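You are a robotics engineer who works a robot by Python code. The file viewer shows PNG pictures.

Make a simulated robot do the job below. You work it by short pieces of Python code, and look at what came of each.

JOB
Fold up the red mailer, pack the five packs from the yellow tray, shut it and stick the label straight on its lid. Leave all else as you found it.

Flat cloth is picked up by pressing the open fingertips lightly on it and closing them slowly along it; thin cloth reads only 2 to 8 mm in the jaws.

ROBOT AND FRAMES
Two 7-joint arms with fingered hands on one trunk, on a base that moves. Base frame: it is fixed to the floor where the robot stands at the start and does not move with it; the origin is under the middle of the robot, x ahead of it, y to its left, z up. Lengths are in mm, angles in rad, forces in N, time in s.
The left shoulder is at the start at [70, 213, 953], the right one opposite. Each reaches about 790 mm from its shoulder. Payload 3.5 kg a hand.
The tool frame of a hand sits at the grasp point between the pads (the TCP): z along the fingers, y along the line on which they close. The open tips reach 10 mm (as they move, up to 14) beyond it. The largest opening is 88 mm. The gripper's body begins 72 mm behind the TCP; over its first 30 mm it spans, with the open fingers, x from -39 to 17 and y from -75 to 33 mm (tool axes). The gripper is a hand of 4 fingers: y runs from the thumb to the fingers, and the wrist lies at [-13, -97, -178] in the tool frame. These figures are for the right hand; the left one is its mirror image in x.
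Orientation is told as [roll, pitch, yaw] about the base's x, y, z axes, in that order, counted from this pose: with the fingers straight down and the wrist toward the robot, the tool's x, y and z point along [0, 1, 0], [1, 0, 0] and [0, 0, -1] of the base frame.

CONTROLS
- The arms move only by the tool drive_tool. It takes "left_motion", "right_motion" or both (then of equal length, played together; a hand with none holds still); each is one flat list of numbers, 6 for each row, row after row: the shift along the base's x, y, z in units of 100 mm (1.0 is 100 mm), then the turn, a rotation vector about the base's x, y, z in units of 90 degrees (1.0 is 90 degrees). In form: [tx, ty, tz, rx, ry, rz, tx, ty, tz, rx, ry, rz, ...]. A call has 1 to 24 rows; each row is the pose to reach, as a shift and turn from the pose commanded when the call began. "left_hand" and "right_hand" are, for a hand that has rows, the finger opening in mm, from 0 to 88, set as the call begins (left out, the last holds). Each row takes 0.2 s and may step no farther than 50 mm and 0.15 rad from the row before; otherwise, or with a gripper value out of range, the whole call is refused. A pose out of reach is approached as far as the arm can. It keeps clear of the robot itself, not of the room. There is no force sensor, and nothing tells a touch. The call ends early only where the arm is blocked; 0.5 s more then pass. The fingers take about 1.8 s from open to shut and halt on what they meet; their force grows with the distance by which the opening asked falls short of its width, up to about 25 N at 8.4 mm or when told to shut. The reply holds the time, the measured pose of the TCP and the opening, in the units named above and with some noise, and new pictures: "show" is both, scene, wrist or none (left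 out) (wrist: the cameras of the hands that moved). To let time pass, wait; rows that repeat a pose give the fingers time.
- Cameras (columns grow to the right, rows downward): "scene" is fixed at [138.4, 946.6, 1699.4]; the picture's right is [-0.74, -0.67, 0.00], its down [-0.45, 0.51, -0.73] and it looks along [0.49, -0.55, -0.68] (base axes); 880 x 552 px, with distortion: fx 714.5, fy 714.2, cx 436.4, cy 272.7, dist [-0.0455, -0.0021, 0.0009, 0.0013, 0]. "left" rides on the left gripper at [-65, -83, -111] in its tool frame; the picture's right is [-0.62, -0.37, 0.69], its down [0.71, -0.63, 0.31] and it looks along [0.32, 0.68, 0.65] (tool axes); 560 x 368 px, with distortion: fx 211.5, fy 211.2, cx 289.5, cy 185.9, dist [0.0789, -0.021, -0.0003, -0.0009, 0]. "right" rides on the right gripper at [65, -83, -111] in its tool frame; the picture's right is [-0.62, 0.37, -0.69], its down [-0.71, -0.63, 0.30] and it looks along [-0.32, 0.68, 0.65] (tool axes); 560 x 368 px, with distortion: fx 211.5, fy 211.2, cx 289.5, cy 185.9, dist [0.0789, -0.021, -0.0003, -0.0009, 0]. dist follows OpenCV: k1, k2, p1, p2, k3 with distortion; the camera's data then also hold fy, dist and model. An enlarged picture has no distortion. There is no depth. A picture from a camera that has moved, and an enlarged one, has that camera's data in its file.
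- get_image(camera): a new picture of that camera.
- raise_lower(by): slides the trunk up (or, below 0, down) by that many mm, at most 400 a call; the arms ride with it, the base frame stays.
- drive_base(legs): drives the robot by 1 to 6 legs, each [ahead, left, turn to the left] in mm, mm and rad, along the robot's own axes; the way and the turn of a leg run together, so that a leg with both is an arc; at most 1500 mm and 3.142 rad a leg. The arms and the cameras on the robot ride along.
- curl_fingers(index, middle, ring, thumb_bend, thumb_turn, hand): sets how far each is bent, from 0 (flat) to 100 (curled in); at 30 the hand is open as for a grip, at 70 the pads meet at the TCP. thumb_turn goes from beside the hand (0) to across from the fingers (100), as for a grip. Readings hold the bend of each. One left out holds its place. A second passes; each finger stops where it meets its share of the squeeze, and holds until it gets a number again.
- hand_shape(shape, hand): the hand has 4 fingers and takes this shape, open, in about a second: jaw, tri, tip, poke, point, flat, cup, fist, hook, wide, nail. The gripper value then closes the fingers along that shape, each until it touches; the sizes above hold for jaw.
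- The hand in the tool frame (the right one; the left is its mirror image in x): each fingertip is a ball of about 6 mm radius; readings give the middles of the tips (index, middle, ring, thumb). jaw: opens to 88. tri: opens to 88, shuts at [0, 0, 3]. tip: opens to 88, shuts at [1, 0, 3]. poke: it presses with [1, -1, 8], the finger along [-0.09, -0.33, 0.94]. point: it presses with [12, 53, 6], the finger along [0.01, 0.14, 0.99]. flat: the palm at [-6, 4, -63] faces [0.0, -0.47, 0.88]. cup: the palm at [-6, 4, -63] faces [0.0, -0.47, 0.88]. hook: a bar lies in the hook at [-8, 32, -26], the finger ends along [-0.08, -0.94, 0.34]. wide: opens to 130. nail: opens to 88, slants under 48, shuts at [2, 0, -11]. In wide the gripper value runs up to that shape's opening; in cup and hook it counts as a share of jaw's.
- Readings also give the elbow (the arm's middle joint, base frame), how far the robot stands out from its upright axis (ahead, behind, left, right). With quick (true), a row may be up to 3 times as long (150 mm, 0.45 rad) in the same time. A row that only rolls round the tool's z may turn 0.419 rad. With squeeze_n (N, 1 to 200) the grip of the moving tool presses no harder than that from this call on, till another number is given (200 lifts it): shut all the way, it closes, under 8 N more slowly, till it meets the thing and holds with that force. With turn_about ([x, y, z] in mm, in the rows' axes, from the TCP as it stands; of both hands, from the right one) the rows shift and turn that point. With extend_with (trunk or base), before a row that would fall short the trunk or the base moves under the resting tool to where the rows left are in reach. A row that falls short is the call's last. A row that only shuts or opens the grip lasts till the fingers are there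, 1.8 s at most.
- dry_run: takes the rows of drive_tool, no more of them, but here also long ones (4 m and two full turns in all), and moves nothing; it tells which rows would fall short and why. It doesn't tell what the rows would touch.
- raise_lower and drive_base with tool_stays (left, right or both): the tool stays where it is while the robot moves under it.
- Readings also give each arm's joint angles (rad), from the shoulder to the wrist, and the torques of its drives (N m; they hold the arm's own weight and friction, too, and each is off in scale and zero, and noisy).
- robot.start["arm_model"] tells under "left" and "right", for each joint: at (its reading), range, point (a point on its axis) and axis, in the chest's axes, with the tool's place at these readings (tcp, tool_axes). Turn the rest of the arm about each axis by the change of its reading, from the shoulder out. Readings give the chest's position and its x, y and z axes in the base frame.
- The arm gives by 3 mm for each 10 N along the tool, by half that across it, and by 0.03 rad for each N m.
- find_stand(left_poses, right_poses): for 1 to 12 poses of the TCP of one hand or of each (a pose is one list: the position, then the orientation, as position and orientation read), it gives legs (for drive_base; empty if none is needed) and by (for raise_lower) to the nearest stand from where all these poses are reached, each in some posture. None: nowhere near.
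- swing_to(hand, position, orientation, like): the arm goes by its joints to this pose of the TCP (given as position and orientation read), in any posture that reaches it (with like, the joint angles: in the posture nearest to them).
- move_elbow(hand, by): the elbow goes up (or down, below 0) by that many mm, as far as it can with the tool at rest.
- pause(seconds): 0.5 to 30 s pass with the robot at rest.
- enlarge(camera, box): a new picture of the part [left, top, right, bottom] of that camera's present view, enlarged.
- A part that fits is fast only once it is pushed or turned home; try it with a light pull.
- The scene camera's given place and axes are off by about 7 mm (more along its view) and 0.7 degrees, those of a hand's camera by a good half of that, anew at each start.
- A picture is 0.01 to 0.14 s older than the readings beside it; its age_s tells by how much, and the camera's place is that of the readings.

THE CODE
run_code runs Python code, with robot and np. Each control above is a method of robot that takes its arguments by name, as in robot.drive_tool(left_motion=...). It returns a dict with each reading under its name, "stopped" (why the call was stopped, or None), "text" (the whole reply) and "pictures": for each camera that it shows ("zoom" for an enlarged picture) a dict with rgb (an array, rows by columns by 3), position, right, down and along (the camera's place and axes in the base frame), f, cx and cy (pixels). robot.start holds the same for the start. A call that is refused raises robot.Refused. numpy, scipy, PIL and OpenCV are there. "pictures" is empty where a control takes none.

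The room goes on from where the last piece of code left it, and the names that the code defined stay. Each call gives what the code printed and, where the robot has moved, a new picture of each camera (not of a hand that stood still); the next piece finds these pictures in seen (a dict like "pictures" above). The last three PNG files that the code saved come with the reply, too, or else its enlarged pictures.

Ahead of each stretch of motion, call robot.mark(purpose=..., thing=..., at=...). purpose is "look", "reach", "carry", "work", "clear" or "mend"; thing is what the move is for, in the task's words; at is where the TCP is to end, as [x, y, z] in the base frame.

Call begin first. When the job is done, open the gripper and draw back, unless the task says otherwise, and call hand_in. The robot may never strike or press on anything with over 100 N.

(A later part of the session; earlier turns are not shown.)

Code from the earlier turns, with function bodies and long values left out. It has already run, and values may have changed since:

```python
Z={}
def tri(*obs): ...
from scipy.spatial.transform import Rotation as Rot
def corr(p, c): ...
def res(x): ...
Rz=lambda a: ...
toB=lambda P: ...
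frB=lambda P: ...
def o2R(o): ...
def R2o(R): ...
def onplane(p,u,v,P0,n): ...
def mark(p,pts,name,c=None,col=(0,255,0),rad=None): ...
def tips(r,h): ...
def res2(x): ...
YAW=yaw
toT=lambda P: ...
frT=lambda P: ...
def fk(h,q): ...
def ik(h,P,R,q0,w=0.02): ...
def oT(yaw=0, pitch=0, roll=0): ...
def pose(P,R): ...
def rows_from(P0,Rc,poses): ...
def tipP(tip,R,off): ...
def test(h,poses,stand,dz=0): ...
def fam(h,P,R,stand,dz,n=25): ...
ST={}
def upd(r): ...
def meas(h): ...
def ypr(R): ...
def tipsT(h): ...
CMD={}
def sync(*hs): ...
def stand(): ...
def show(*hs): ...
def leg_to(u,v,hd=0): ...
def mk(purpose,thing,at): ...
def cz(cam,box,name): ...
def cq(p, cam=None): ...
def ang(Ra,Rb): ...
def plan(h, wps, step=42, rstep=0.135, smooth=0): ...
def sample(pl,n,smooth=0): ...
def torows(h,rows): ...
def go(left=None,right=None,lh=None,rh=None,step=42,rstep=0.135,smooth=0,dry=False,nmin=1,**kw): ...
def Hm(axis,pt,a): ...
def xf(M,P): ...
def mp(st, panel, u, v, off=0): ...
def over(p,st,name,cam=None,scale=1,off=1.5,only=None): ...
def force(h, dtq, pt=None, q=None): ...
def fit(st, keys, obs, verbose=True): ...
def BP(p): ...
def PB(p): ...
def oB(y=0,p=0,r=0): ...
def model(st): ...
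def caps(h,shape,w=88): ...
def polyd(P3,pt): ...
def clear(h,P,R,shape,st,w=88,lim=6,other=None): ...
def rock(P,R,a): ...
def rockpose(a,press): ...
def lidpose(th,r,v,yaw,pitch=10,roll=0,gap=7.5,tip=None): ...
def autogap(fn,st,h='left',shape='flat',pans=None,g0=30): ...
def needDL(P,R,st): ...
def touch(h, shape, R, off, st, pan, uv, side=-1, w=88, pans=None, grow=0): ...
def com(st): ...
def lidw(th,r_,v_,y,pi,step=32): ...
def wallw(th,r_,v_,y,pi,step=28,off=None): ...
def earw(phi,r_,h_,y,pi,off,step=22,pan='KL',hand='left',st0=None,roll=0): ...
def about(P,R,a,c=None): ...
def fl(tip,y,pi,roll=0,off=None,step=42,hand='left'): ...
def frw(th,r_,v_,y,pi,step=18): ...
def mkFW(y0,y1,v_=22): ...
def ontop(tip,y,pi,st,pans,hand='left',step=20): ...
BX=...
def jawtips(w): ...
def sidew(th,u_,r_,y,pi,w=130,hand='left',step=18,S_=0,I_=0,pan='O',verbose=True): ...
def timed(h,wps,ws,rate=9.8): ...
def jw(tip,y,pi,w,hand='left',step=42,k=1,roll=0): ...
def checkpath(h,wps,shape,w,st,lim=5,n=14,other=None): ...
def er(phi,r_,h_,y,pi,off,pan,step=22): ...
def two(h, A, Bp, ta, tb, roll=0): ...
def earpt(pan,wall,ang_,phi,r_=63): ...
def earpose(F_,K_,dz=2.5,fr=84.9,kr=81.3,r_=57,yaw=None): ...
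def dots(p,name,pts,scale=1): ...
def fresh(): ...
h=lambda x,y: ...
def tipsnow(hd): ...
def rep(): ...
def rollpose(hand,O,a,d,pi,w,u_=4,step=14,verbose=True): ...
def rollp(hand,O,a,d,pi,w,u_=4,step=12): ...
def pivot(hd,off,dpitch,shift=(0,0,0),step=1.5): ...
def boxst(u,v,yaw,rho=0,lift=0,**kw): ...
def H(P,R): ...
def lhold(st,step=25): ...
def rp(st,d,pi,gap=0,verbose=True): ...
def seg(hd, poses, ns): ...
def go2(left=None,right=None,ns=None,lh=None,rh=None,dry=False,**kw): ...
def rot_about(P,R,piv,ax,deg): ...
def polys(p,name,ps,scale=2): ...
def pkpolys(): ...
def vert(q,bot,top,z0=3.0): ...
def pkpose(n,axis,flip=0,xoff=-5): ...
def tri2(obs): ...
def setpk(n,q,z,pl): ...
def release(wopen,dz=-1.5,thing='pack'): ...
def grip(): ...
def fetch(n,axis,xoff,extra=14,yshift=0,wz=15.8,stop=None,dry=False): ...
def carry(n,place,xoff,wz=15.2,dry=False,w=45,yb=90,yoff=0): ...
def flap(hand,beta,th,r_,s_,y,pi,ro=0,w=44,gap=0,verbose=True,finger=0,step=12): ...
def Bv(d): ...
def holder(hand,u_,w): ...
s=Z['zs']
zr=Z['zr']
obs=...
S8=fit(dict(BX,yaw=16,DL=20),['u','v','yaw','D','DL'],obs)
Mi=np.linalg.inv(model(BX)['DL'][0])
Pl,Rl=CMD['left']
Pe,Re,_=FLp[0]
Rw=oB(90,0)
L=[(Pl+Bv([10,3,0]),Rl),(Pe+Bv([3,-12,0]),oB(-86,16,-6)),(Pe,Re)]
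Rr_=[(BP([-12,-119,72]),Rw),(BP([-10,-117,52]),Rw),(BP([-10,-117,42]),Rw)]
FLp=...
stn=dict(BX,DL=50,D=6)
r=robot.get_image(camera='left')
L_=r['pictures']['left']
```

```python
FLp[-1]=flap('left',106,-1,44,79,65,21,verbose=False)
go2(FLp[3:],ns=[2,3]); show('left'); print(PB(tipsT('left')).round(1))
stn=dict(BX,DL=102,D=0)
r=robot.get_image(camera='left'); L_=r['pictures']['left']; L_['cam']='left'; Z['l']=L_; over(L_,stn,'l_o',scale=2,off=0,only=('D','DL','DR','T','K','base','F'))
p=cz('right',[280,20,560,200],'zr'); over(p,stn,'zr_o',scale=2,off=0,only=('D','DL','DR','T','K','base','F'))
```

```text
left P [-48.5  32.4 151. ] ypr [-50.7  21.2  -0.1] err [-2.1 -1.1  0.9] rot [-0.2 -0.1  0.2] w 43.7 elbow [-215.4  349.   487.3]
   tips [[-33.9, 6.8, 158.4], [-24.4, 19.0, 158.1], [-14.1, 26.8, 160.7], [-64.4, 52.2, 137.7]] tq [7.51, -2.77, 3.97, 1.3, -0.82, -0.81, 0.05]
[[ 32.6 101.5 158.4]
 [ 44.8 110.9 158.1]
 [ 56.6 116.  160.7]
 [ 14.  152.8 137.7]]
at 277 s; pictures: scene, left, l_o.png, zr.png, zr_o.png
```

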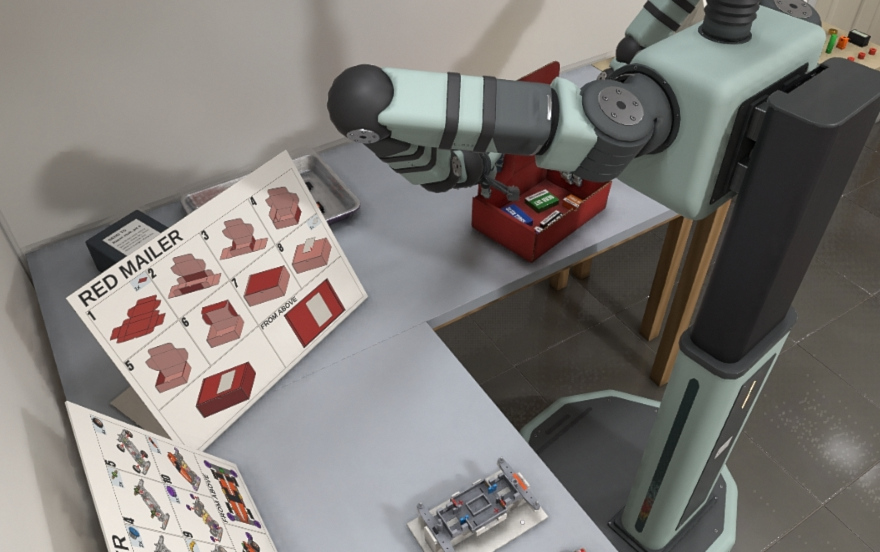

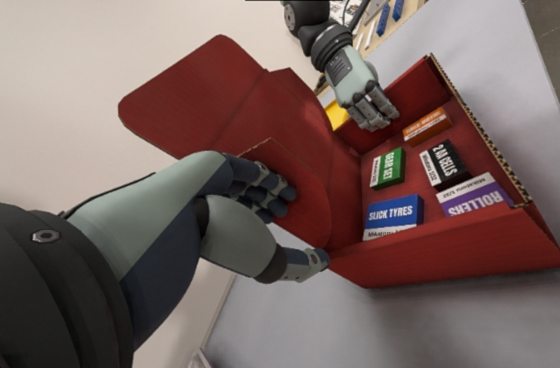

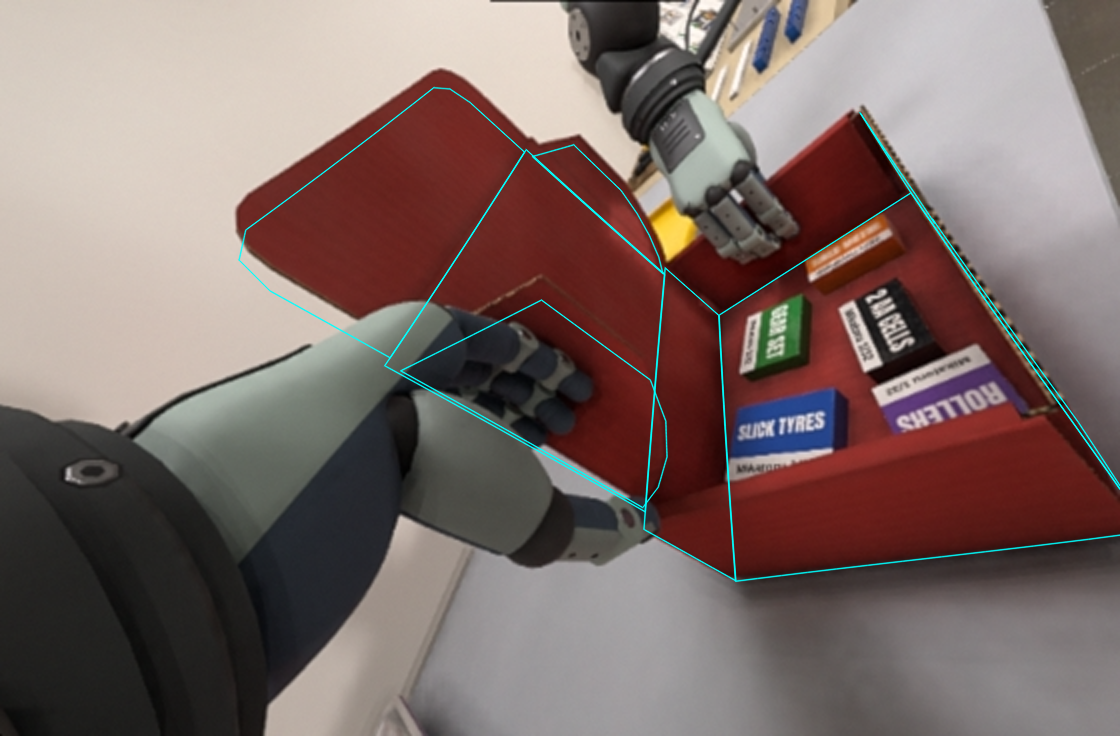

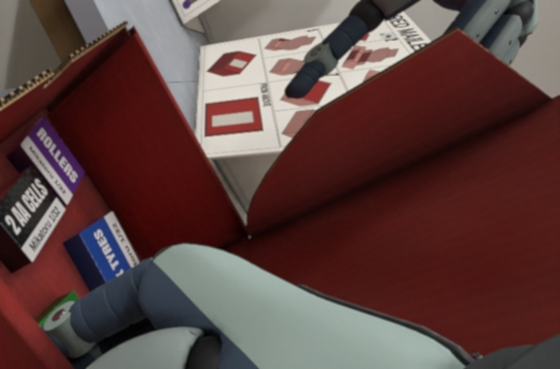

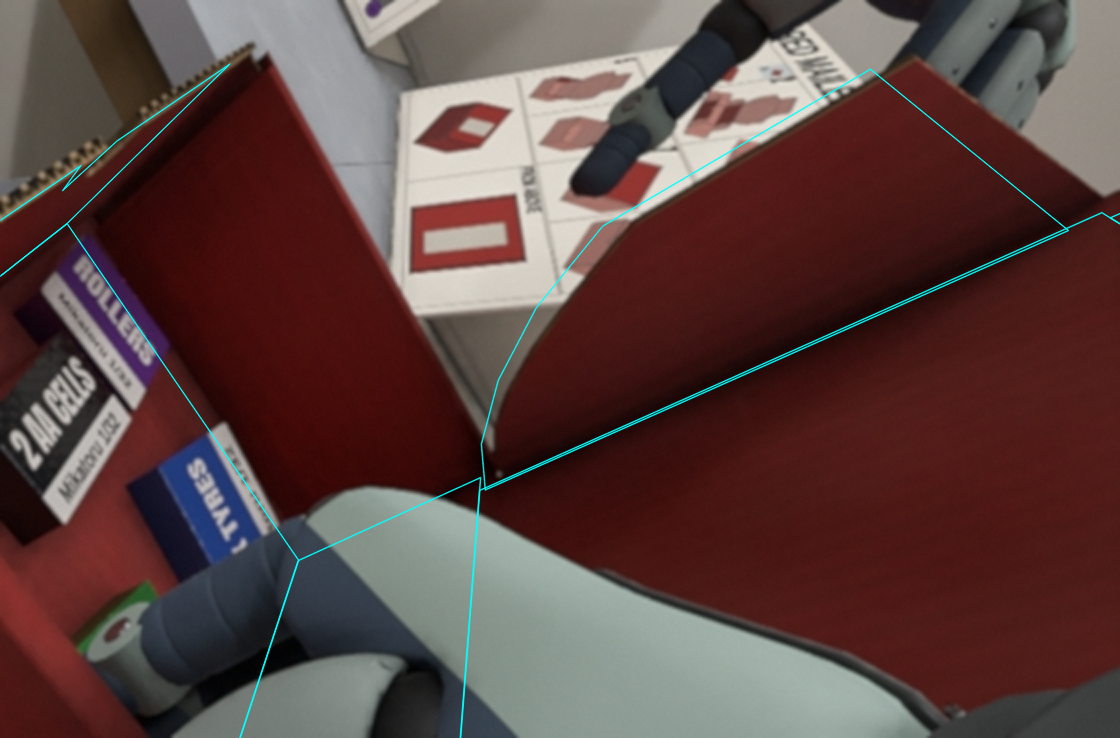

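```python
BX.update(DL=58,D=2)
def tuck(th,tau,pi,d=40,v_=25,step=14,verbose=True,w=4):
    st=dict(BX,D=th+90-BX['K'],T=tau); R=oB(0,pi); P=tipP(mp(st,'T',300+d,v_),R,[0,0,3])
    if verbose: print(th,tau,PB(P).round(0),{k:v for k,v in clear('left',P,R,'jaw',st,w=w,lim=8,other=(*meas('right'),'right','jaw',4)).items() if not k.endswith('/T')})
    return (P,R,step)
TK=[tuck(2,0,0),tuck(-1,12,22),tuck(-5,30,36),tuck(-10,55,48),tuck(-15,80,58),tuck(-19,106,66)]
Pl,Rl=CMD['left']; Pt,Rt,_=TK[0]
wl=[flap('left',75,2,46,80,68,19,verbose=False,step=20),flap('left',55,2,49,80,68,17,gap=10,verbose=False,step=20),(BP([35,175,240]),oB(-50,8)),(BP([55,120,315]),oB(-20,0)),(Pt+[0,0,48],Rt)]
checkpath('left',wl[1:],'jaw',44,BX,lim=8,n=20)
print(go(left=wl,dry=True)); print(go(left=wl+TK,dry=True))
```

```text
2 0 [ 71.  25. 267.] {}
-1 12 [ 71.  25. 266.] {}
-5 30 [ 71.  25. 262.] {}
-10 55 [ 72.  25. 252.] {}
-15 80 [ 77.  25. 238.] {}
-19 106 [ 83.  25. 220.] {}
left 0 [ 29.8 141.7 150.3] {'index/DL': -2, 'middle/DL': -8, 'ring/DL': 2}
left 1 [ 32.6 153.1 150.6] {'index/DL': -8, 'middle/DL': 0}
left 2 [ 35.4 164.4 150.8] {'index/DL': -1}
12 rows: left hand would fall short: row 5, 6, 7, 8, 9, 10, 11, 12 (row 5: joint 4 at its end (1 is at the shoulder); short by 7.0 mm and 0.035 rad; another posture of the arm reaches the last pose; with extend_with the robot looks for a place from which the rows are in reach)
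False
25 rows: left hand would fall short: row 5, 6, 7, 8, 9, 10, 11, 12, 18, 19, 20, 21, 22, 23, 24 (row 5: joint 4 at its end (1 is at the shoulder); short by 3.0 mm and 0.017 rad; the last pose is in reach with the trunk moved by -500.0 mm; with extend_with the robot looks for a place from which the rows are in reach)
False
at 277 s; pictures: scene
```

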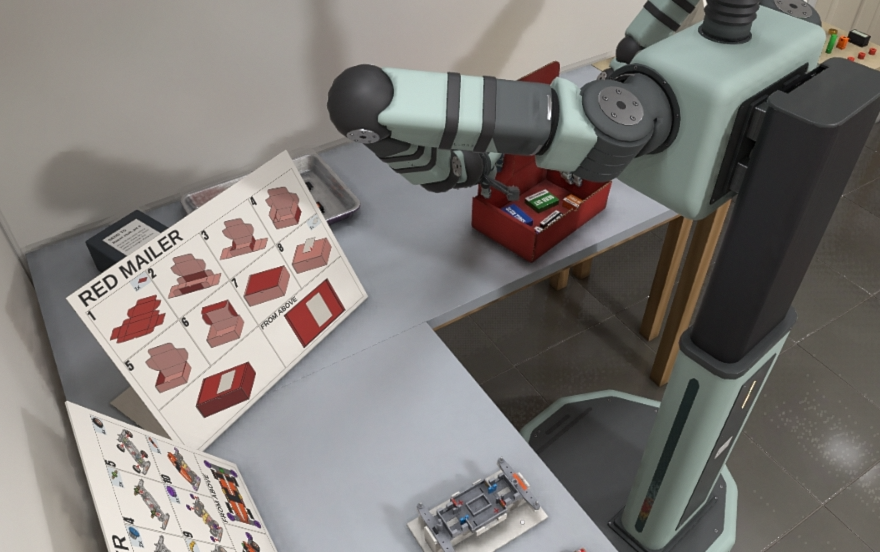

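```python
def tuckpush(hand,th,tau,d,y,pi,v_=0,w=44,gap=0,verbose=True,step=12):
    sg=1 if hand=='left' else -1
    st=dict(BX,D=th+90-BX['K'],T=tau,DL=90,DR=90); R=oB(y,pi); off=jawtips(w)[1]*[sg,1,1]
    P,b=touch(hand,'jaw',R,off,st,'T',(300+d,v_),w=w,pans=('T',))
    P=P-model(st)['T'][0][:3,2]*gap
    if verbose: print(th,tau,b[1],round(b[0],1),'TCP',PB(P).round(0),'tip',PB(P+R@off).round(0),'edge',PB(mp(st,'T',364,0)).round(0),{k:v for k,v in clear(hand,P,R,'jaw',st,w=w,lim=6).items() if not k.endswith('/T')})
    return (P,R,step)
P2=[tuckpush('right',48,52,47,0,20,gap=15),tuckpush('right',48,55,47,0,20),tuckpush('right',52,75,44,0,26),tuckpush('right',58,95,41,0,32),tuckpush('right',63,103,39,0,35),tuckpush('right',69,103,38,0,35)]
FRp=[flap('right',0,-3,53,80,90,15,8,gap=6),flap('right',25,4,52,80,88,15,5),flap('right',50,8,49,80,82,17),flap('right',75,5,46,80,74,19),flap('right',104,0,44,80,65,21)]
P1={hd:[flap(hd,58,2,48,88,75,20,gap=4,verbose=False),flap(hd,95,8,44,88,75,20,verbose=False),flap(hd,96,28,44,88,75,20,verbose=False),flap(hd,96,50,44,88,75,20)] for hd in('left','right')}
brace=(BP([92,60,55]),oB(-90,15))
def shifted(hd,wps,d):
    d=np.array(d,float); return [(CMD[hd][0]+d,CMD[hd][1])]+[(w[0]+d,w[1]) for w in wps]
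for du in (80,130,180):
    print('---',du)
    go(left=shifted('left',wl+TK,[du,0,0]),dry=True)
    go(right=shifted('right',[(BP([-10,-130,100]),oB(90)),(BP([40,-215,150]),oB(90,15))]+FRp+P1['right']+[(BP([-60,-160,170]),oB(50,20))]+P2,[du,0,0]),dry=True)
    go(left=shifted('left',P1['left']+[(BP([60,170,100]),oB(-90,15)),brace],[du,0,0]),dry=True)
```

```text
48 52 middle 7.5 TCP [-111.    9.  184.] tip [-83.  -0. 189.] edge [-96.  -0. 164.] {}
48 55 middle 7.5 TCP [-108.    9.  167.] tip [-80.   0. 172.] edge [-95.   0. 161.] {}
52 75 middle 7.5 TCP [-106.    9.  139.] tip [-79.   0. 147.] edge [-91.  -0. 129.] {}
58 95 middle 7.5 TCP [-100.    9.  111.] tip [-74.  -0. 122.] edge [-77.  -0.  98.] {}
63 103 middle 7.5 TCP [-97.   9.  95.] tip [-71.   0. 107.] edge [-70.   0.  81.] {}
69 103 middle 7.5 TCP [-99.   9.  81.] tip [-74.   0.  93.] edge [-70.   0.  66.] {}
0 -3 index 8.5 TCP [ 101. -189.  152.] tip [  96. -161.  155.] {'index/DR': 6}
25 4 index 7.5 TCP [  61. -187.  152.] tip [  56. -158.  155.] {'index/DR': 0}
50 8 index 7.5 TCP [  35. -174.  147.] tip [  34. -145.  151.] {'index/DR': 0}
75 5 index 7.5 TCP [  25. -155.  147.] tip [  28. -127.  152.] {'index/DR': 0}
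104 0 index 7.5 TCP [  25. -132.  150.] tip [  33. -105.  156.] {'index/DR': 0, 'middle/DR': 2}
96 50 index 8.4 TCP [-21. 140.  93.] tip [-19. 112.  99.] {'ring/D': 6, 'index/DL': 0, 'middle/DL': 3, 'ring/DL': 6}
96 50 index 8.4 TCP [ -21. -140.   93.] tip [ -19. -112.   99.] {'ring/D': 6, 'index/DR': 0, 'middle/DR': 3, 'ring/DR': 6}
--- 80
23 rows: left hand would fall short: row 19, 20, 21, 22, 23 (row 19: the arm would meet the robot's body; short by 2.0 mm and 0.122 rad; the last pose is in reach with the trunk moved by -50.0 mm; with extend_with the robot looks for a place from which the rows are in reach)
29 rows: right hand would fall short: row 18, 19, 20, 21, 22, 23, 24 (row 18: joint 4 at its end (1 is at the shoulder); short by 17.0 mm and 0.087 rad; no clear posture reaches the last pose from here; it does with the base 71.0 mm ahead and 71.0 to the left; it does with the tool turned by [0.017, 0.262, 0.0] rad about the base axes; with extend_with the robot looks for a place from which the rows are in reach)
11 rows: every row is in reach
--- 130
24 rows: left hand would fall short: row 21, 22, 23, 24 (row 21: the arm would meet the robot's body; short by 5.0 mm and 0.122 rad; another posture of the arm reaches the last pose; with extend_with the robot looks for a place from which the rows are in reach)
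30 rows: right hand would fall short: row 7, 20, 21, 22, 23, 24 (row 7: the arm is stretched; short by 16.0 mm and 0.035 rad; another posture of the arm reaches the last pose; with extend_with the robot looks for a place from which the rows are in reach)
12 rows: every row is in reach
--- 180
25 rows: left hand would fall short: row 22, 23, 24 (row 22: the arm would meet the robot's body; short by 8.0 mm and 0.14 rad; another posture of the arm reaches the last pose; with extend_with the robot looks for a place from which the rows are in reach)
31 rows: right hand would fall short: row 7, 8, 9, 21, 22 (row 7: the arm is stretched; short by 14.0 mm and 0.035 rad; another posture of the arm reaches the last pose; with extend_with the robot looks for a place from which the rows are in reach)
14 rows: left hand would fall short: row 14 (row 14: the arm is stretched; short by 6.0 mm and 0.0 rad; the last pose is in reach with the trunk moved by -50.0 mm; with extend_with the robot looks for a place from which the rows are in reach)
at 277 s; pictures: scene
```

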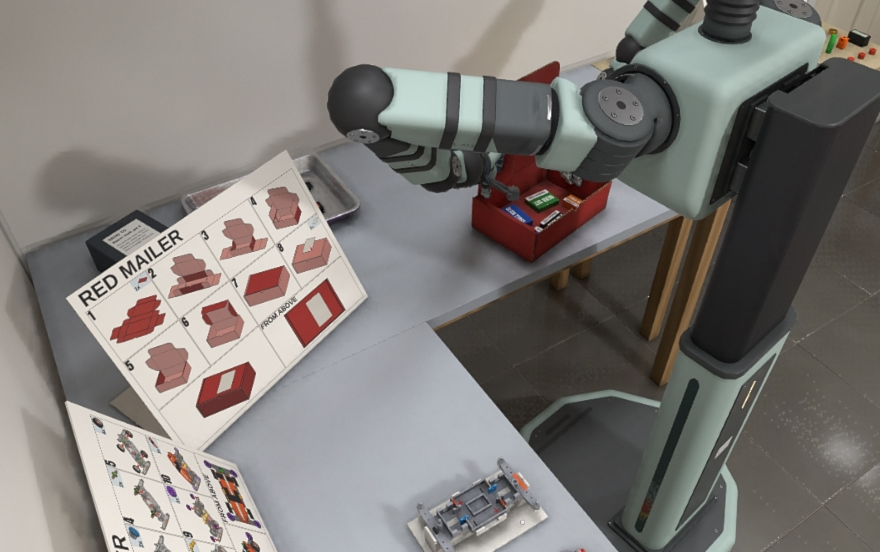

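```python
print(BX)
print(stand())
for hd in ['left','right']:
    print(hd, meas(hd))
r=robot.get_image(camera='scene')
print(r['text'][:1500])
```

```text
{'u': -41.0, 'v': -99.5, 'yaw': 14.0, 'F': 87.5, 'K': 90.7, 'D': 2, 'DL': 58, 'roll': 0, 'KL': 90, 'T': 0.0, 'tilt': 0, 'FL': 90, 'OL': 90, 'SL': 90, 'IL': 90, 'FR': 90, 'KR': 90, 'OR': 90, 'SR': 90, 'IR': 90, 'DR': 0.3, 'w': 0}
[-389.8 -129.4    9.2 1218.1]
left (array([-48.5,  32.4, 151. ]), array([[ 0.8,  0.6,  0.2],
       [ 0.6, -0.7, -0.3],
       [-0. ,  0.4, -0.9]]))
right (array([ -23.1, -213.1,   40.3]), array([[-1. , -0.2, -0. ],
       [-0.2,  1. ,  0. ],
       [ 0. ,  0. , -1. ]]))
taken
at 277 s; pictures: none, as the robot has not moved
```

```python
from PIL import Image
p=robot.get_image(camera='scene')['pictures']['scene']
Image.fromarray(p['rgb']).resize((1760,1104),Image.LANCZOS).save('scene_now.png')
pl=robot.get_image(camera='left')['pictures']['left']
pr=robot.get_image(camera='right')['pictures']['right']
Image.fromarray(np.vstack([pl['rgb'],pr['rgb']])).resize((1120,1472),Image.LANCZOS).save('hands_now.png')
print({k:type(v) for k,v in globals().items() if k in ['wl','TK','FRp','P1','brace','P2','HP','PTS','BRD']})
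print(robot.start['arm_model'])
```

```text
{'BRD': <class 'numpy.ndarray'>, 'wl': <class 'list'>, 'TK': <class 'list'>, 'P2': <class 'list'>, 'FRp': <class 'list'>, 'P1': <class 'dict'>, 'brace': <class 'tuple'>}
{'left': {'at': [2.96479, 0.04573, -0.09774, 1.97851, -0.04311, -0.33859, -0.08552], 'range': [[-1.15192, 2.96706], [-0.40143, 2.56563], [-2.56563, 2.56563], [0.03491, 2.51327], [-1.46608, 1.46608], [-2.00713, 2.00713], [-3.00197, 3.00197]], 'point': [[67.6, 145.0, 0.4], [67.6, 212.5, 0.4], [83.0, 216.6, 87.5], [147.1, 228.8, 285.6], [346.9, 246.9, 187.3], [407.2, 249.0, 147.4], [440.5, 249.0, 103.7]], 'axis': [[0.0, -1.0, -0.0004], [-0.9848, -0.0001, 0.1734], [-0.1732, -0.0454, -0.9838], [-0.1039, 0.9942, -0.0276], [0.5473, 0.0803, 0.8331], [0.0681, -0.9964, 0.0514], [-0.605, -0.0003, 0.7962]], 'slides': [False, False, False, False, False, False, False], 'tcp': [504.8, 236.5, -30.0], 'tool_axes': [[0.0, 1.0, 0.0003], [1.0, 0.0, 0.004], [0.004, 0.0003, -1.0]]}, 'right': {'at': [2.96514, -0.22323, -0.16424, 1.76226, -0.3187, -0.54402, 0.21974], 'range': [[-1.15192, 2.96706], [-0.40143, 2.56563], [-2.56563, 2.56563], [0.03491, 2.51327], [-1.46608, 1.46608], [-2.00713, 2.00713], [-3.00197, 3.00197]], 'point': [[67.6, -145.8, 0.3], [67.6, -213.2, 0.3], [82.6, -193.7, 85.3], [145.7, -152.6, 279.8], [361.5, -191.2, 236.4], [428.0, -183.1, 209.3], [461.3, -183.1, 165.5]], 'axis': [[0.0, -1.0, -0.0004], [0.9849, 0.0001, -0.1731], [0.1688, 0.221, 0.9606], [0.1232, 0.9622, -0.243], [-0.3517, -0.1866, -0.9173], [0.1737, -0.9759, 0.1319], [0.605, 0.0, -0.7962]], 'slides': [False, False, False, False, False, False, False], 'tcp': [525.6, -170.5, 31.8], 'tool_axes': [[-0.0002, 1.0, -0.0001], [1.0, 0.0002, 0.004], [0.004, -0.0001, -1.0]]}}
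at 277 s; pictures: scene_now.png, hands_now.png
```

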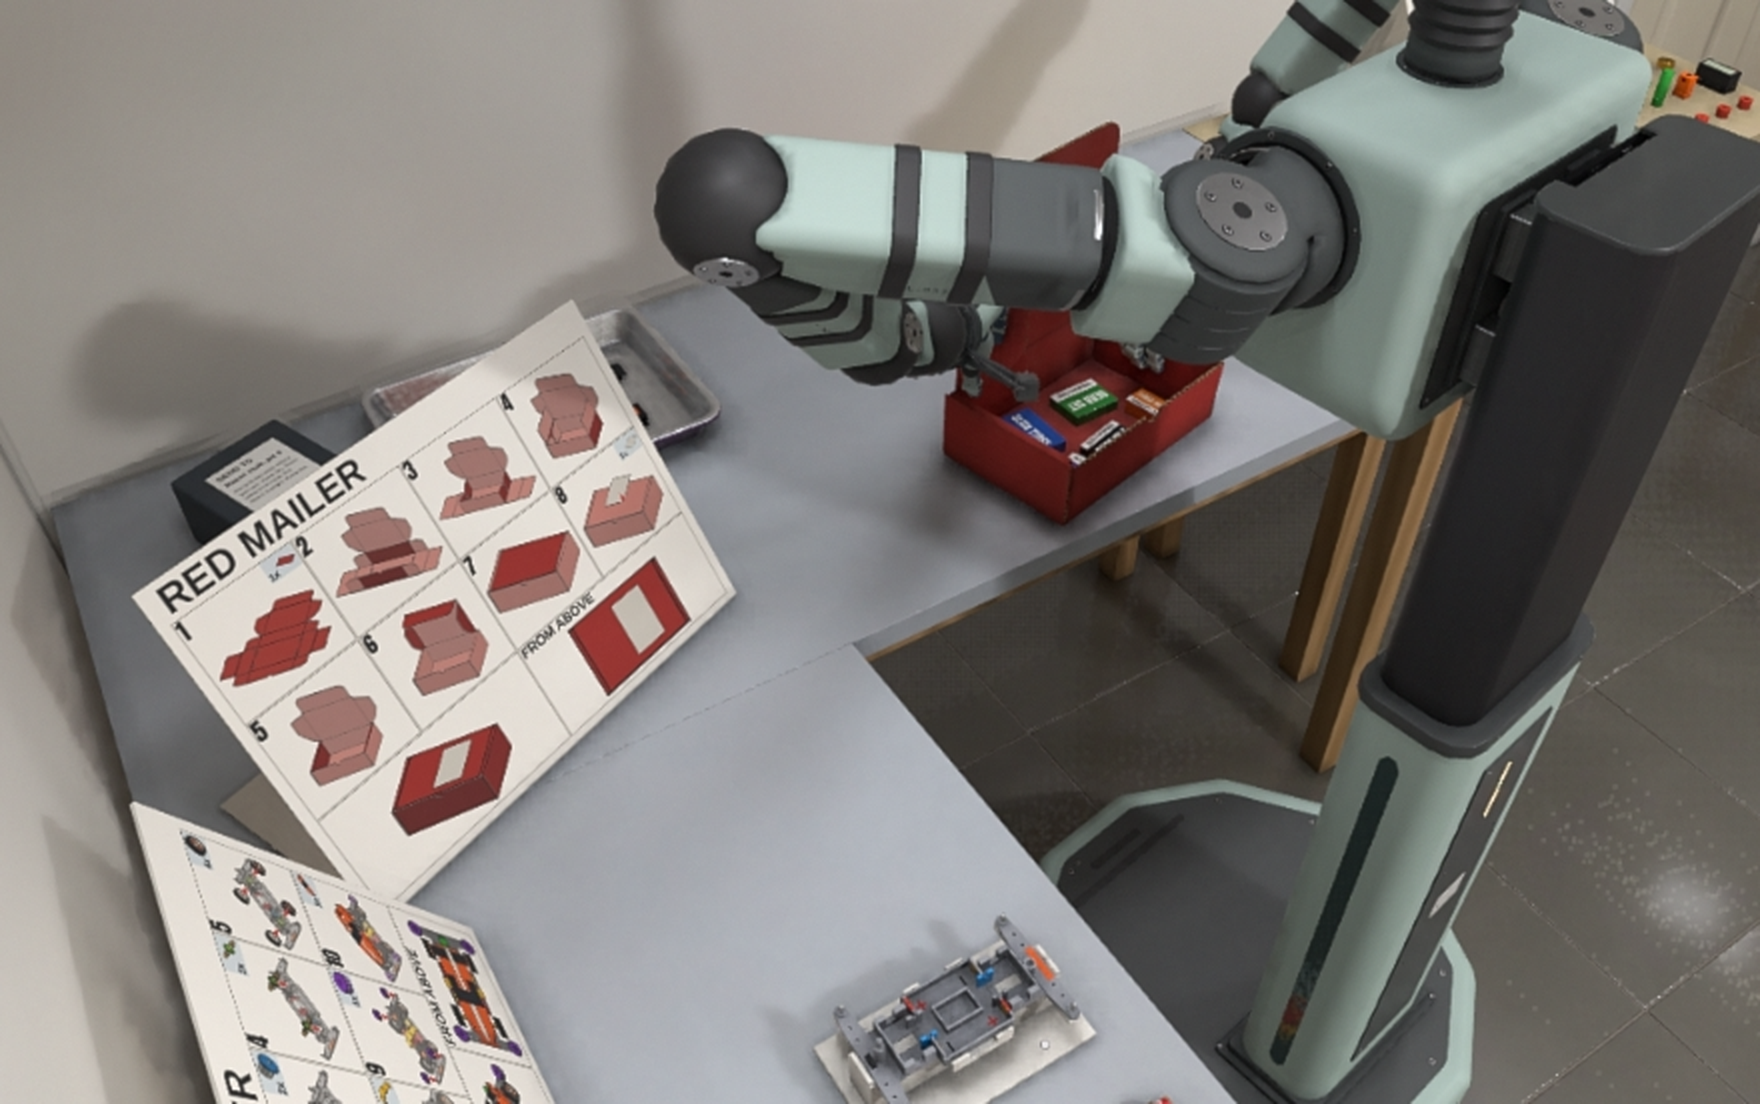

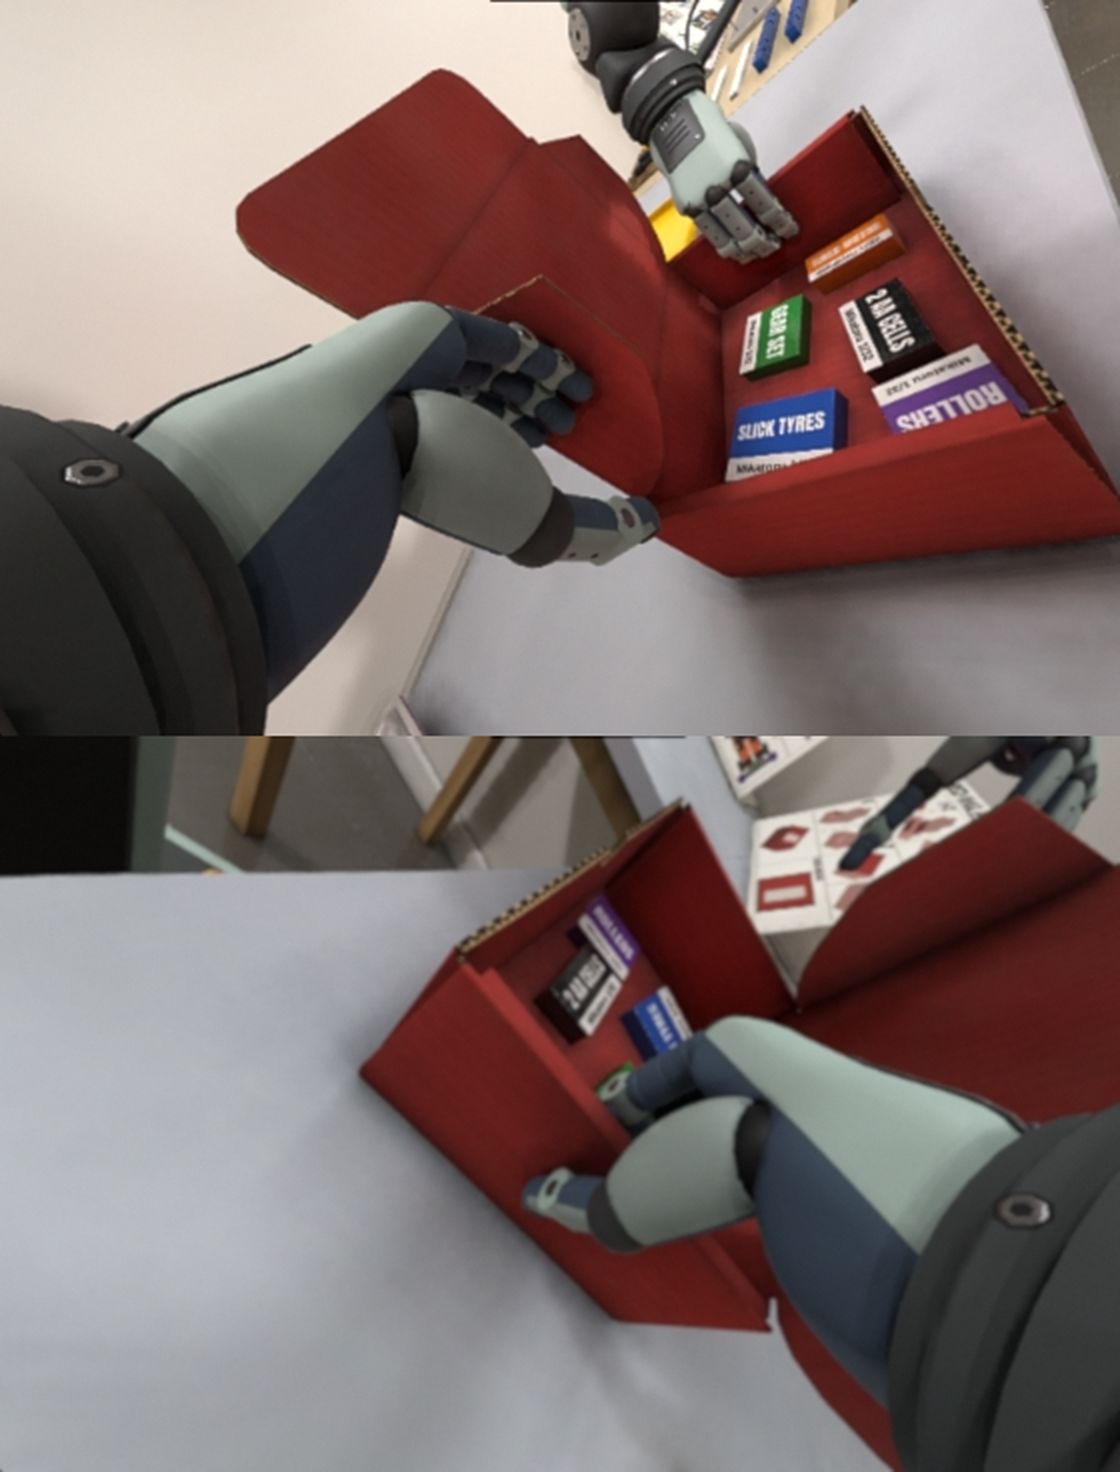

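```python
def pw(wps):
    for w in wps: print(PB(w[0]).round(0), (np.array(ypr(w[1]))-[BX['yaw'],0,0]).round(0), w[2:] )
for n in ['wl','TK','FRp','P2']:
    print(n); pw(globals()[n])
for k in P1: print(k); pw(P1[k])
pw([brace])
print(ST)
```

```text
wl
[ 26. 155. 150.] [-68.  19.   0.] (20,)
[ 39. 179. 151.] [-68.  17.  -0.] (20,)
[ 35. 175. 240.] [-50.   8.   0.] ()
[ 55. 120. 315.] [-20.  -0.   0.] ()
[ 71.  25. 315.] [ 0. -0.  0.] ()
TK
[ 71.  25. 267.] [ 0. -0.  0.] (14,)
[ 71.  25. 266.] [ 0. 22.  0.] (14,)
[ 71.  25. 262.] [ 0. 36.  0.] (14,)
[ 72.  25. 252.] [ 0. 48. -0.] (14,)
[ 77.  25. 238.] [-0. 58.  0.] (14,)
[ 83.  25. 220.] [ 0. 66. -0.] (14,)
FRp
[ 101. -189.  152.] [90. 15.  8.] (12,)
[  61. -187.  152.] [88. 15.  5.] (12,)
[  35. -174.  147.] [82. 17. -0.] (12,)
[  25. -155.  147.] [74. 19. -0.] (12,)
[  25. -132.  150.] [65. 21. -0.] (12,)
P2
[-111.    9.  184.] [-0. 20.  0.] (12,)
[-108.    9.  167.] [-0. 20.  0.] (12,)
[-106.    9.  139.] [ 0. 26.  0.] (12,)
[-100.    9.  111.] [ 0. 32.  0.] (12,)
[-97.   9.  95.] [ 0. 35.  0.] (12,)
[-99.   9.  81.] [ 0. 35.  0.] (12,)
left
[ 37. 171. 158.] [-75.  20.   0.] (12,)
[ 18. 140. 152.] [-75.  20.   0.] (12,)
[ -6. 139. 128.] [-75.  20.   0.] (12,)
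[-21. 140.  93.] [-75.  20.   0.] (12,)
right
[  37. -171.  158.] [75. 20.  0.] (12,)
[  18. -140.  152.] [75. 20.  0.] (12,)
[  -6. -139.  128.] [75. 20.  0.] (12,)
[ -21. -140.   93.] [75. 20.  0.] (12,)
[92. 60. 55.] [-90.  15.  -0.] ()
{'stopped': None, 't': 277.5, 'left_position': [768.1, 88.4, 930.3], 'left_orientation': [-0.001, -0.37, -1.181], 'left_gripper_width': 43.7, 'left_shape': 'wide', 'left_bend': [48.0, 52.0, 50.0, 52.0, 100.0], 'left_fingertips': [[-4.9, 29.7, 3.6], [10.2, 26.5, 2.6], [23.1, 27.8, 0.4], [0.2, -28.5, 3.2]], 'left_joint angles': [1.998, 0.923, 0.265, 2.36, -0.407, 0.218, -1.906], 'left_joint torques': [7.51, -2.77, 3.97, 1.3, -0.82, -0.81, 0.05], 'left_elbow': [700.6, 439.9, 1266.6], 'right_position': [721.0, -153.8, 819.6], 'right_orientation': [0.001, -0.002, 1.521], 'right_gripper_width': 2.5, 'right_shape': 'wide', 'right_bend': [70.0, 71.0, 70.0, 66.0, 100.0], 'right_fingertips': [[4.1, 5.2, 4.2], [-9.9, 5.0, 1.6], [-22.4, 5.0, -0.6], [0.1, -10.4, 2.3]], 'right_joint angles': [1.785, 0.688, 0.469, 1.972, 0.059, -0.185, -2.122], 'right_joint torques': [8.93, -2.92, 2.01, -0.88, -0.26, 0.62, 0.12], 'right_elbow': [646.0, -395.0, 1245.3], 'trunk travel left (down, up)': [-780.0, 60.0], 'robot x, y, heading': [394.5, 33.0, -0.134], 'stands out': [422.0, 265.0, 522.0, 466.0], 'chest position': [395.1, 35.0, 1218.1], 'chest axes': [[0.9909, -0.1346, -0.0011], [0.1346, 0.9909, -0.0006], [0.0012, 0.0005, 1.0]], 'arm_model': {'left': {'at': [2.96479, 0.04573, -0.09774, 1.97851, -0.04311, -0.33859, -0.08552], 'range': [[-1.15192, 2.96706], [-0.40143, 2.56563], [-2.56563, 2.56563], [0.03491, 2.51327], [-1.46608, 1.46608], [-2.00713, 2.00713], [-3.00197, 3.00197]], 'point': [[67.6, 145.0, 0.4], [67.6, 212.5, 0.4], [83.0, 216.6, 87.5], [147.1, 228.8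, 285.6], [346.9, 246.9, 187.3], [407.2, 249.0, 147.4], [440.5, 249.0, 103.7]], 'axis': [[0.0, -1.0, -0.0004], [-0.9848, -0.0001, 0.1734], [-0.1732, -0.0454, -0.9838], [-0.1039, 0.9942, -0.0276], [0.5473, 0.0803, 0.8331], [0.0681, -0.9964, 0.0514], [-0.605, -0.0003, 0.7962]], 'slides': [False, False, False, False, False, False, False], 'tcp': [504.8, 236.5, -30.0], 'tool_axes': [[0.0, 1.0, 0.0003], [1.0, 0.0, 0.004], [0.004, 0.0003, -1.0]]}, 'right': {'at': [2.96514, -0.22323, -0.16424, 1.76226, -0.3187, -0.54402, 0.21974], 'range': [[-1.15192, 2.96706], [-0.40143, 2.56563], [-2.56563, 2.56563], [0.03491, 2.51327], [-1.46608, 1.46608], [-2.00713, 2.00713], [-3.00197, 3.00197]], 'point': [[67.6, -145.8, 0.3], [67.6, -213.2, 0.3], [82.6, -193.7, 85.3], [145.7, -152.6, 279.8], [361.5, -191.2, 236.4], [428.0, -183.1, 209.3], [461.3, -183.1, 165.5]], 'axis': [[0.0, -1.0, -0.0004], [0.9849, 0.0001, -0.1731], [0.1688, 0.221, 0.9606], [0.1232, 0.9622, -0.243], [-0.3517, -0.1866, -0.9173], [0.1737, -0.9759, 0.1319], [0.605, 0.0, -0.7962]], 'slides': [False, False, False, False, False, False, False], 'tcp': [525.6, -170.5, 31.8], 'tool_axes': [[-0.0002, 1.0, -0.0001], [1.0, 0.0002, 0.004], [0.004, -0.0001, -1.0]]}}, "left joints allow a turn about the tool's z of": [2.269, -0.524], "right joints allow a turn about the tool's z of": [1.396, -1.745], 'taken': '', 'every row is in reach': '', 'right fingertips at the last pose, as now bent (base frame)': [[709.0, -127.0, 879.0], [707.0, -140.0, 878.0], [705.0, -154.0, 881.0], [595.0, -115.0, 876.0]]}
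at 277 s; pictures: none, as the robot has not moved
```

```python
def dr(hd,wps,d=(0,0,0),pre=True):
    a=np.radians(stand()[2]); dd=Rz(a)@np.array(d,float)
    rows=([(CMD[hd][0]+dd,CMD[hd][1])] if pre else [])+[(w[0]+dd,w[1]) for w in wps]
    t=robot.dry_run(**{hd+'_motion':torows(hd,rows)})['text']
    return ' | '.join(l for l in t.split('\n') if 'fingertips' not in l and not l.startswith('at '))
def W(p,y=0,pi=0,ro=0,step=None):
    return (BP(p),oB(y,pi,ro))+((step,) if step else ())
TK2=[tuck(2,0,0,v_=40),tuck(-4,42,20,v_=40),tuck(-10,63,35,v_=40),tuck(-16,82,48,v_=40)]
wl2=wl[:3]+[W([55,130,312],-20),W([71,40,315])]
holdL=[W([60,60,320],-10,15),W([20,130,250],-60,5),W([-35,116,130],-90),W([-35,116,45],-90)]
for d in [(70,20,0),(95,26,0),(120,26,0),(95,0,0)]:
    print(d)
    print(' L:',dr('left',wl2+TK2+TK2[2:0:-1]+holdL+[W([-35,125,130],-90)]+P1['left'],d))
    print(' R:',dr('right',[W([-10,-117,110],90),W([40,-215,140],90,10)]+FRp+P1['right'],d))
```

```text
2 0 [ 71.  40. 267.] {}
-4 42 [ 62.  40. 258.] {}
-10 63 [ 69.  40. 249.] {}
-16 82 [ 79.  40. 237.] {}
(70, 20, 0)
 L: left hand would fall short: row 9, 10, 11 (row 9: the arm would meet the robot's body; short by 6.0 mm and 0.122 rad; another posture of the arm reaches the last pose; with extend_with the robot looks for a place from which the rows are in reach)
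 R: every row is in reach
(95, 26, 0)
 L: left hand would fall short: row 10, 11 (row 10: the arm would meet the robot's body; short by 18.0 mm and 0.279 rad; another posture of the arm reaches the last pose; with extend_with the robot looks for a place from which the rows are in reach)
 R: every row is in reach
(120, 26, 0)
 L: left hand would fall short: row 10, 11 (row 10: the arm would meet the robot's body; short by 12.0 mm and 0.175 rad; another posture of the arm reaches the last pose; with extend_with the robot looks for a place from which the rows are in reach)
 R: every row is in reach
(95, 0, 0)
 L: left hand would fall short: row 9, 10, 11 (row 9: the arm would meet the robot's body; short by 3.0 mm and 0.052 rad; another posture of the arm reaches the last pose; with extend_with the robot looks for a place from which the rows are in reach)
 R: every row is in reach
at 277 s; pictures: scene
```

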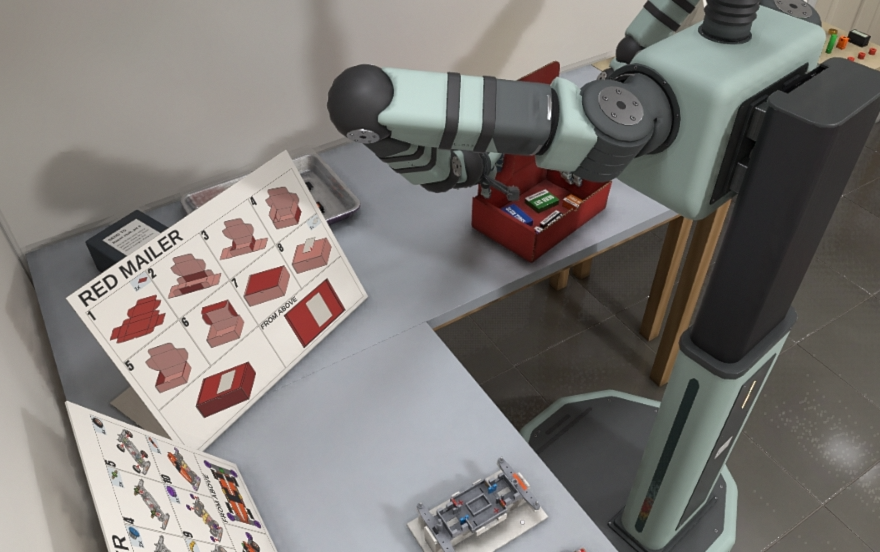

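```python
def chestpose(P,R,d=(0,0,0)):
    C=np.array(ST['chest axes']).T; c=np.array(ST['chest position'])
    Pw=frT(P); Rw=Rz(YAW)@R
    return C.T@(Pw-c)+np.array(d,float), C.T@Rw
q=np.array(ST['left_joint angles'])
d=(95,26,0)
for w in wl2+TK2:
    P,R=chestpose(w[0],w[1],d); q,e=ik('left',P,R,q); pts=fk('left',q)[2]
    print(q.round(2),round(e,1),'elbow',pts[3].round(0),'wrist',pts[5].round(0),'TCP',P.round(0))
def tuckr(th,tau,pi,ro,d=40,v_=25,step=14,w=4,verbose=True):
    st=dict(BX,D=th+90-BX['K'],T=tau); R=oB(0,pi)@Rot.from_euler('y',ro,degrees=True).as_matrix(); P=tipP(mp(st,'T',300+d,v_),R,[0,0,3])
    if verbose: print(th,tau,PB(P).round(0),'wrist',PB(P+R@[13,-97,-178]).round(0),{k:v for k,v in clear('left',P,R,'jaw',st,w=w,lim=8,other=(*meas('right'),'right','jaw',4)).items() if not k.endswith('/T')})
    return (P,R,step)
for ro in (-15,-30):
  for v_ in (30,60):
    TKx=[tuckr(*a,ro,v_=v_,verbose=(a[0]==-16)) for a in [(2,0,0),(-4,42,20),(-10,63,35),(-16,82,48)]]
    print(ro,v_,dr('left',wl[:3]+[(TKx[0][0]+[0,0,50],TKx[0][1])]+TKx,d))
```

```text
[ 2.   0.8  0.3  2.  -0.3 -0.2 -1.7] 0.0 elbow [261. 428.  67.] wrist [ 401.  293. -152.] TCP [ 457.  154. -289.]
[ 2.1  0.9  0.3  1.9 -0.3 -0.2 -1.7] 0.0 elbow [256. 430.  72.] wrist [ 414.  315. -145.] TCP [ 468.  180. -287.]
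[ 2.5  0.8  0.3  2.2  0.1  0.  -1.2] 0.0 elbow [215. 426. 145.] wrist [388. 269. -36.] TCP [ 464.  175. -198.]
[ 2.6  0.4  0.6  2.1  0.5  0.  -0.3] 0.0 elbow [226. 320. 227.] wrist [397. 169.  51.] TCP [ 488.  132. -126.]
[ 2.5  0.   0.8  1.9  0.8 -0.1  0.2] 0.0 elbow [256. 199. 229.] wrist [413.  48.  54.] TCP [ 511.   44. -123.]
[ 2.4 -0.   0.7  1.9  0.8  0.   0.3] 0.0 elbow [279. 190. 207.] wrist [413.  48.   7.] TCP [ 511.   44. -171.]
[ 2.4 -0.2  0.7  2.1  1.   0.5  0.7] 0.0 elbow [273. 131. 198.] wrist [350.  43. -46.] TCP [ 502.   43. -180.]
[ 2.2 -0.4  0.7  2.1  1.4  0.7  1.1] 0.0 elbow [293.  80. 141.] wrist [ 328.   41. -100.] TCP [ 509.   44. -190.]
[ 2.1 -0.4  0.6  2.   1.5  0.9  1.2] 31.4 elbow [309.  82. 113.] wrist [ 344.   52. -124.] TCP [ 519.   44. -201.]
-16 82 [ 79.  31. 237.] wrist [-111.   89.  277.] {}
-15 30 left hand would fall short: row 9 (row 9: joint 5 at its end (1 is at the shoulder); short by 12.0 mm and 0.175 rad; another posture of the arm reaches the last pose; with extend_with the robot looks for a place from which the rows are in reach)
-16 82 [ 79.  61. 237.] wrist [-111.  119.  277.] {}
-15 60 left hand would fall short: row 9 (row 9: the arm would meet the robot's body; short by 12.0 mm and 0.192 rad; another posture of the arm reaches the last pose; with extend_with the robot looks for a place from which the rows are in reach)
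-16 82 [ 79.  32. 237.] wrist [-95. 132. 263.] {}
-30 30 every row is in reach
-16 82 [ 79.  62. 237.] wrist [-95. 162. 263.] {}
-30 60 every row is in reach
at 277 s; pictures: scene
```

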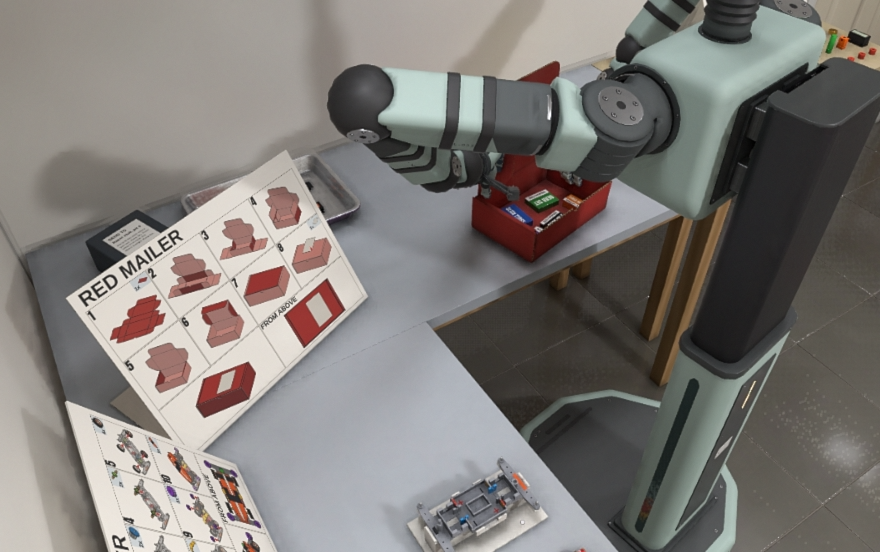

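```python
d=(95,20,0)
seqs=[(55,49),(55,65),(56,85),(58,100),(63,104),(70,103)]
for y,pis,v_ in [(0,(20,20,26,32,35,35),30),(35,(20,20,26,32,35,35),30),(60,(20,20,22,25,25,25),30),(35,(20,20,26,32,35,35),0)]:
    P2x=[tuckpush('right',th,ta,38,y,pi,v_=v_,verbose=(ta in(49,103))) for (th,ta),pi in zip(seqs,pis)]
    print(y,v_,dr('right',[W([-10,-117,110],90),W([40,-215,140],90,10)]+FRp+P1['right']+[W([-60,-150,170],60,20),W([-120,-60,210],y+10,20)]+P2x+[W([-100,0,150],y,20),W([-55,0,120],y,10),W([-55,0,84],y,10)],d))
TKx=[tuckr(*a,-30,v_=45) for a in [(2,0,0),(-4,42,22),(-10,65,39),(-16,86,54)]]
print(dr('left',wl[:3]+[(TKx[0][0]+[0,0,50],TKx[0][1])]+TKx+TKx[2:0:-1]+holdL[1:]+[W([-35,125,130],-90)]+P1['left']+[W([20,175,130],-80,15),W([105,150,100],-90,15),W([95,60,55],-90,15)],d))
```

```text
55 49 middle 7.5 TCP [-111.   39.  154.] tip [-83.  30. 159.] edge [-106.    0.  146.] {}
70 103 middle 7.5 TCP [-100.   39.   78.] tip [-74.  30.  90.] edge [-70.  -0.  63.] {}
0 30 right hand would fall short: row 14, 15, 16, 17, 18, 19, 20, 21, 22, 23 (row 14: joint 4 at its end (1 is at the shoulder); short by 72.0 mm and 0.541 rad; another posture of the arm reaches the last pose; with extend_with the robot looks for a place from which the rows are in reach)
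55 49 middle 7.5 TCP [-111.   21.  154.] tip [-83.  30. 159.] edge [-106.    0.  146.] {}
70 103 ring 13.5 TCP [-106.   22.   79.] tip [-80.  30.  91.] edge [-70.  -0.  63.] {}
35 30 right hand would fall short: row 14, 15, 16, 17 (row 14: joint 4 at its end (1 is at the shoulder); short by 44.0 mm and 0.105 rad; another posture of the arm reaches the last pose; with extend_with the robot looks for a place from which the rows are in reach)
55 49 middle 7.5 TCP [-104.   10.  154.] tip [-83.  30. 159.] edge [-106.    0.  146.] {}
70 103 ring 18.6 TCP [-106.   11.   84.] tip [-85.  30.  91.] edge [-70.  -0.  63.] {'ring/D': 6}
60 30 every row is in reach
55 49 middle 7.5 TCP [-111.   -9.  154.] tip [-83.  -0. 159.] edge [-106.    0.  146.] {}
70 103 ring 13.5 TCP [-106.   -8.   79.] tip [-80.  -0.  91.] edge [-70.  -0.  63.] {}
35 0 right hand would fall short: row 14, 15, 16, 17 (row 14: joint 4 at its end (1 is at the shoulder); short by 44.0 mm and 0.105 rad; another posture of the arm reaches the last pose; with extend_with the robot looks for a place from which the rows are in reach)
2 0 [ 71.  46. 267.] wrist [-26. 147. 414.] {}
-4 42 [ 62.  47. 258.] wrist [-83. 147. 358.] {}
-10 65 [ 68.  47. 247.] wrist [-100.  147.  301.] {}
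-16 86 [ 78.  46. 234.] wrist [-98. 147. 242.] {}
every row is in reach
at 277 s; pictures: scene
```

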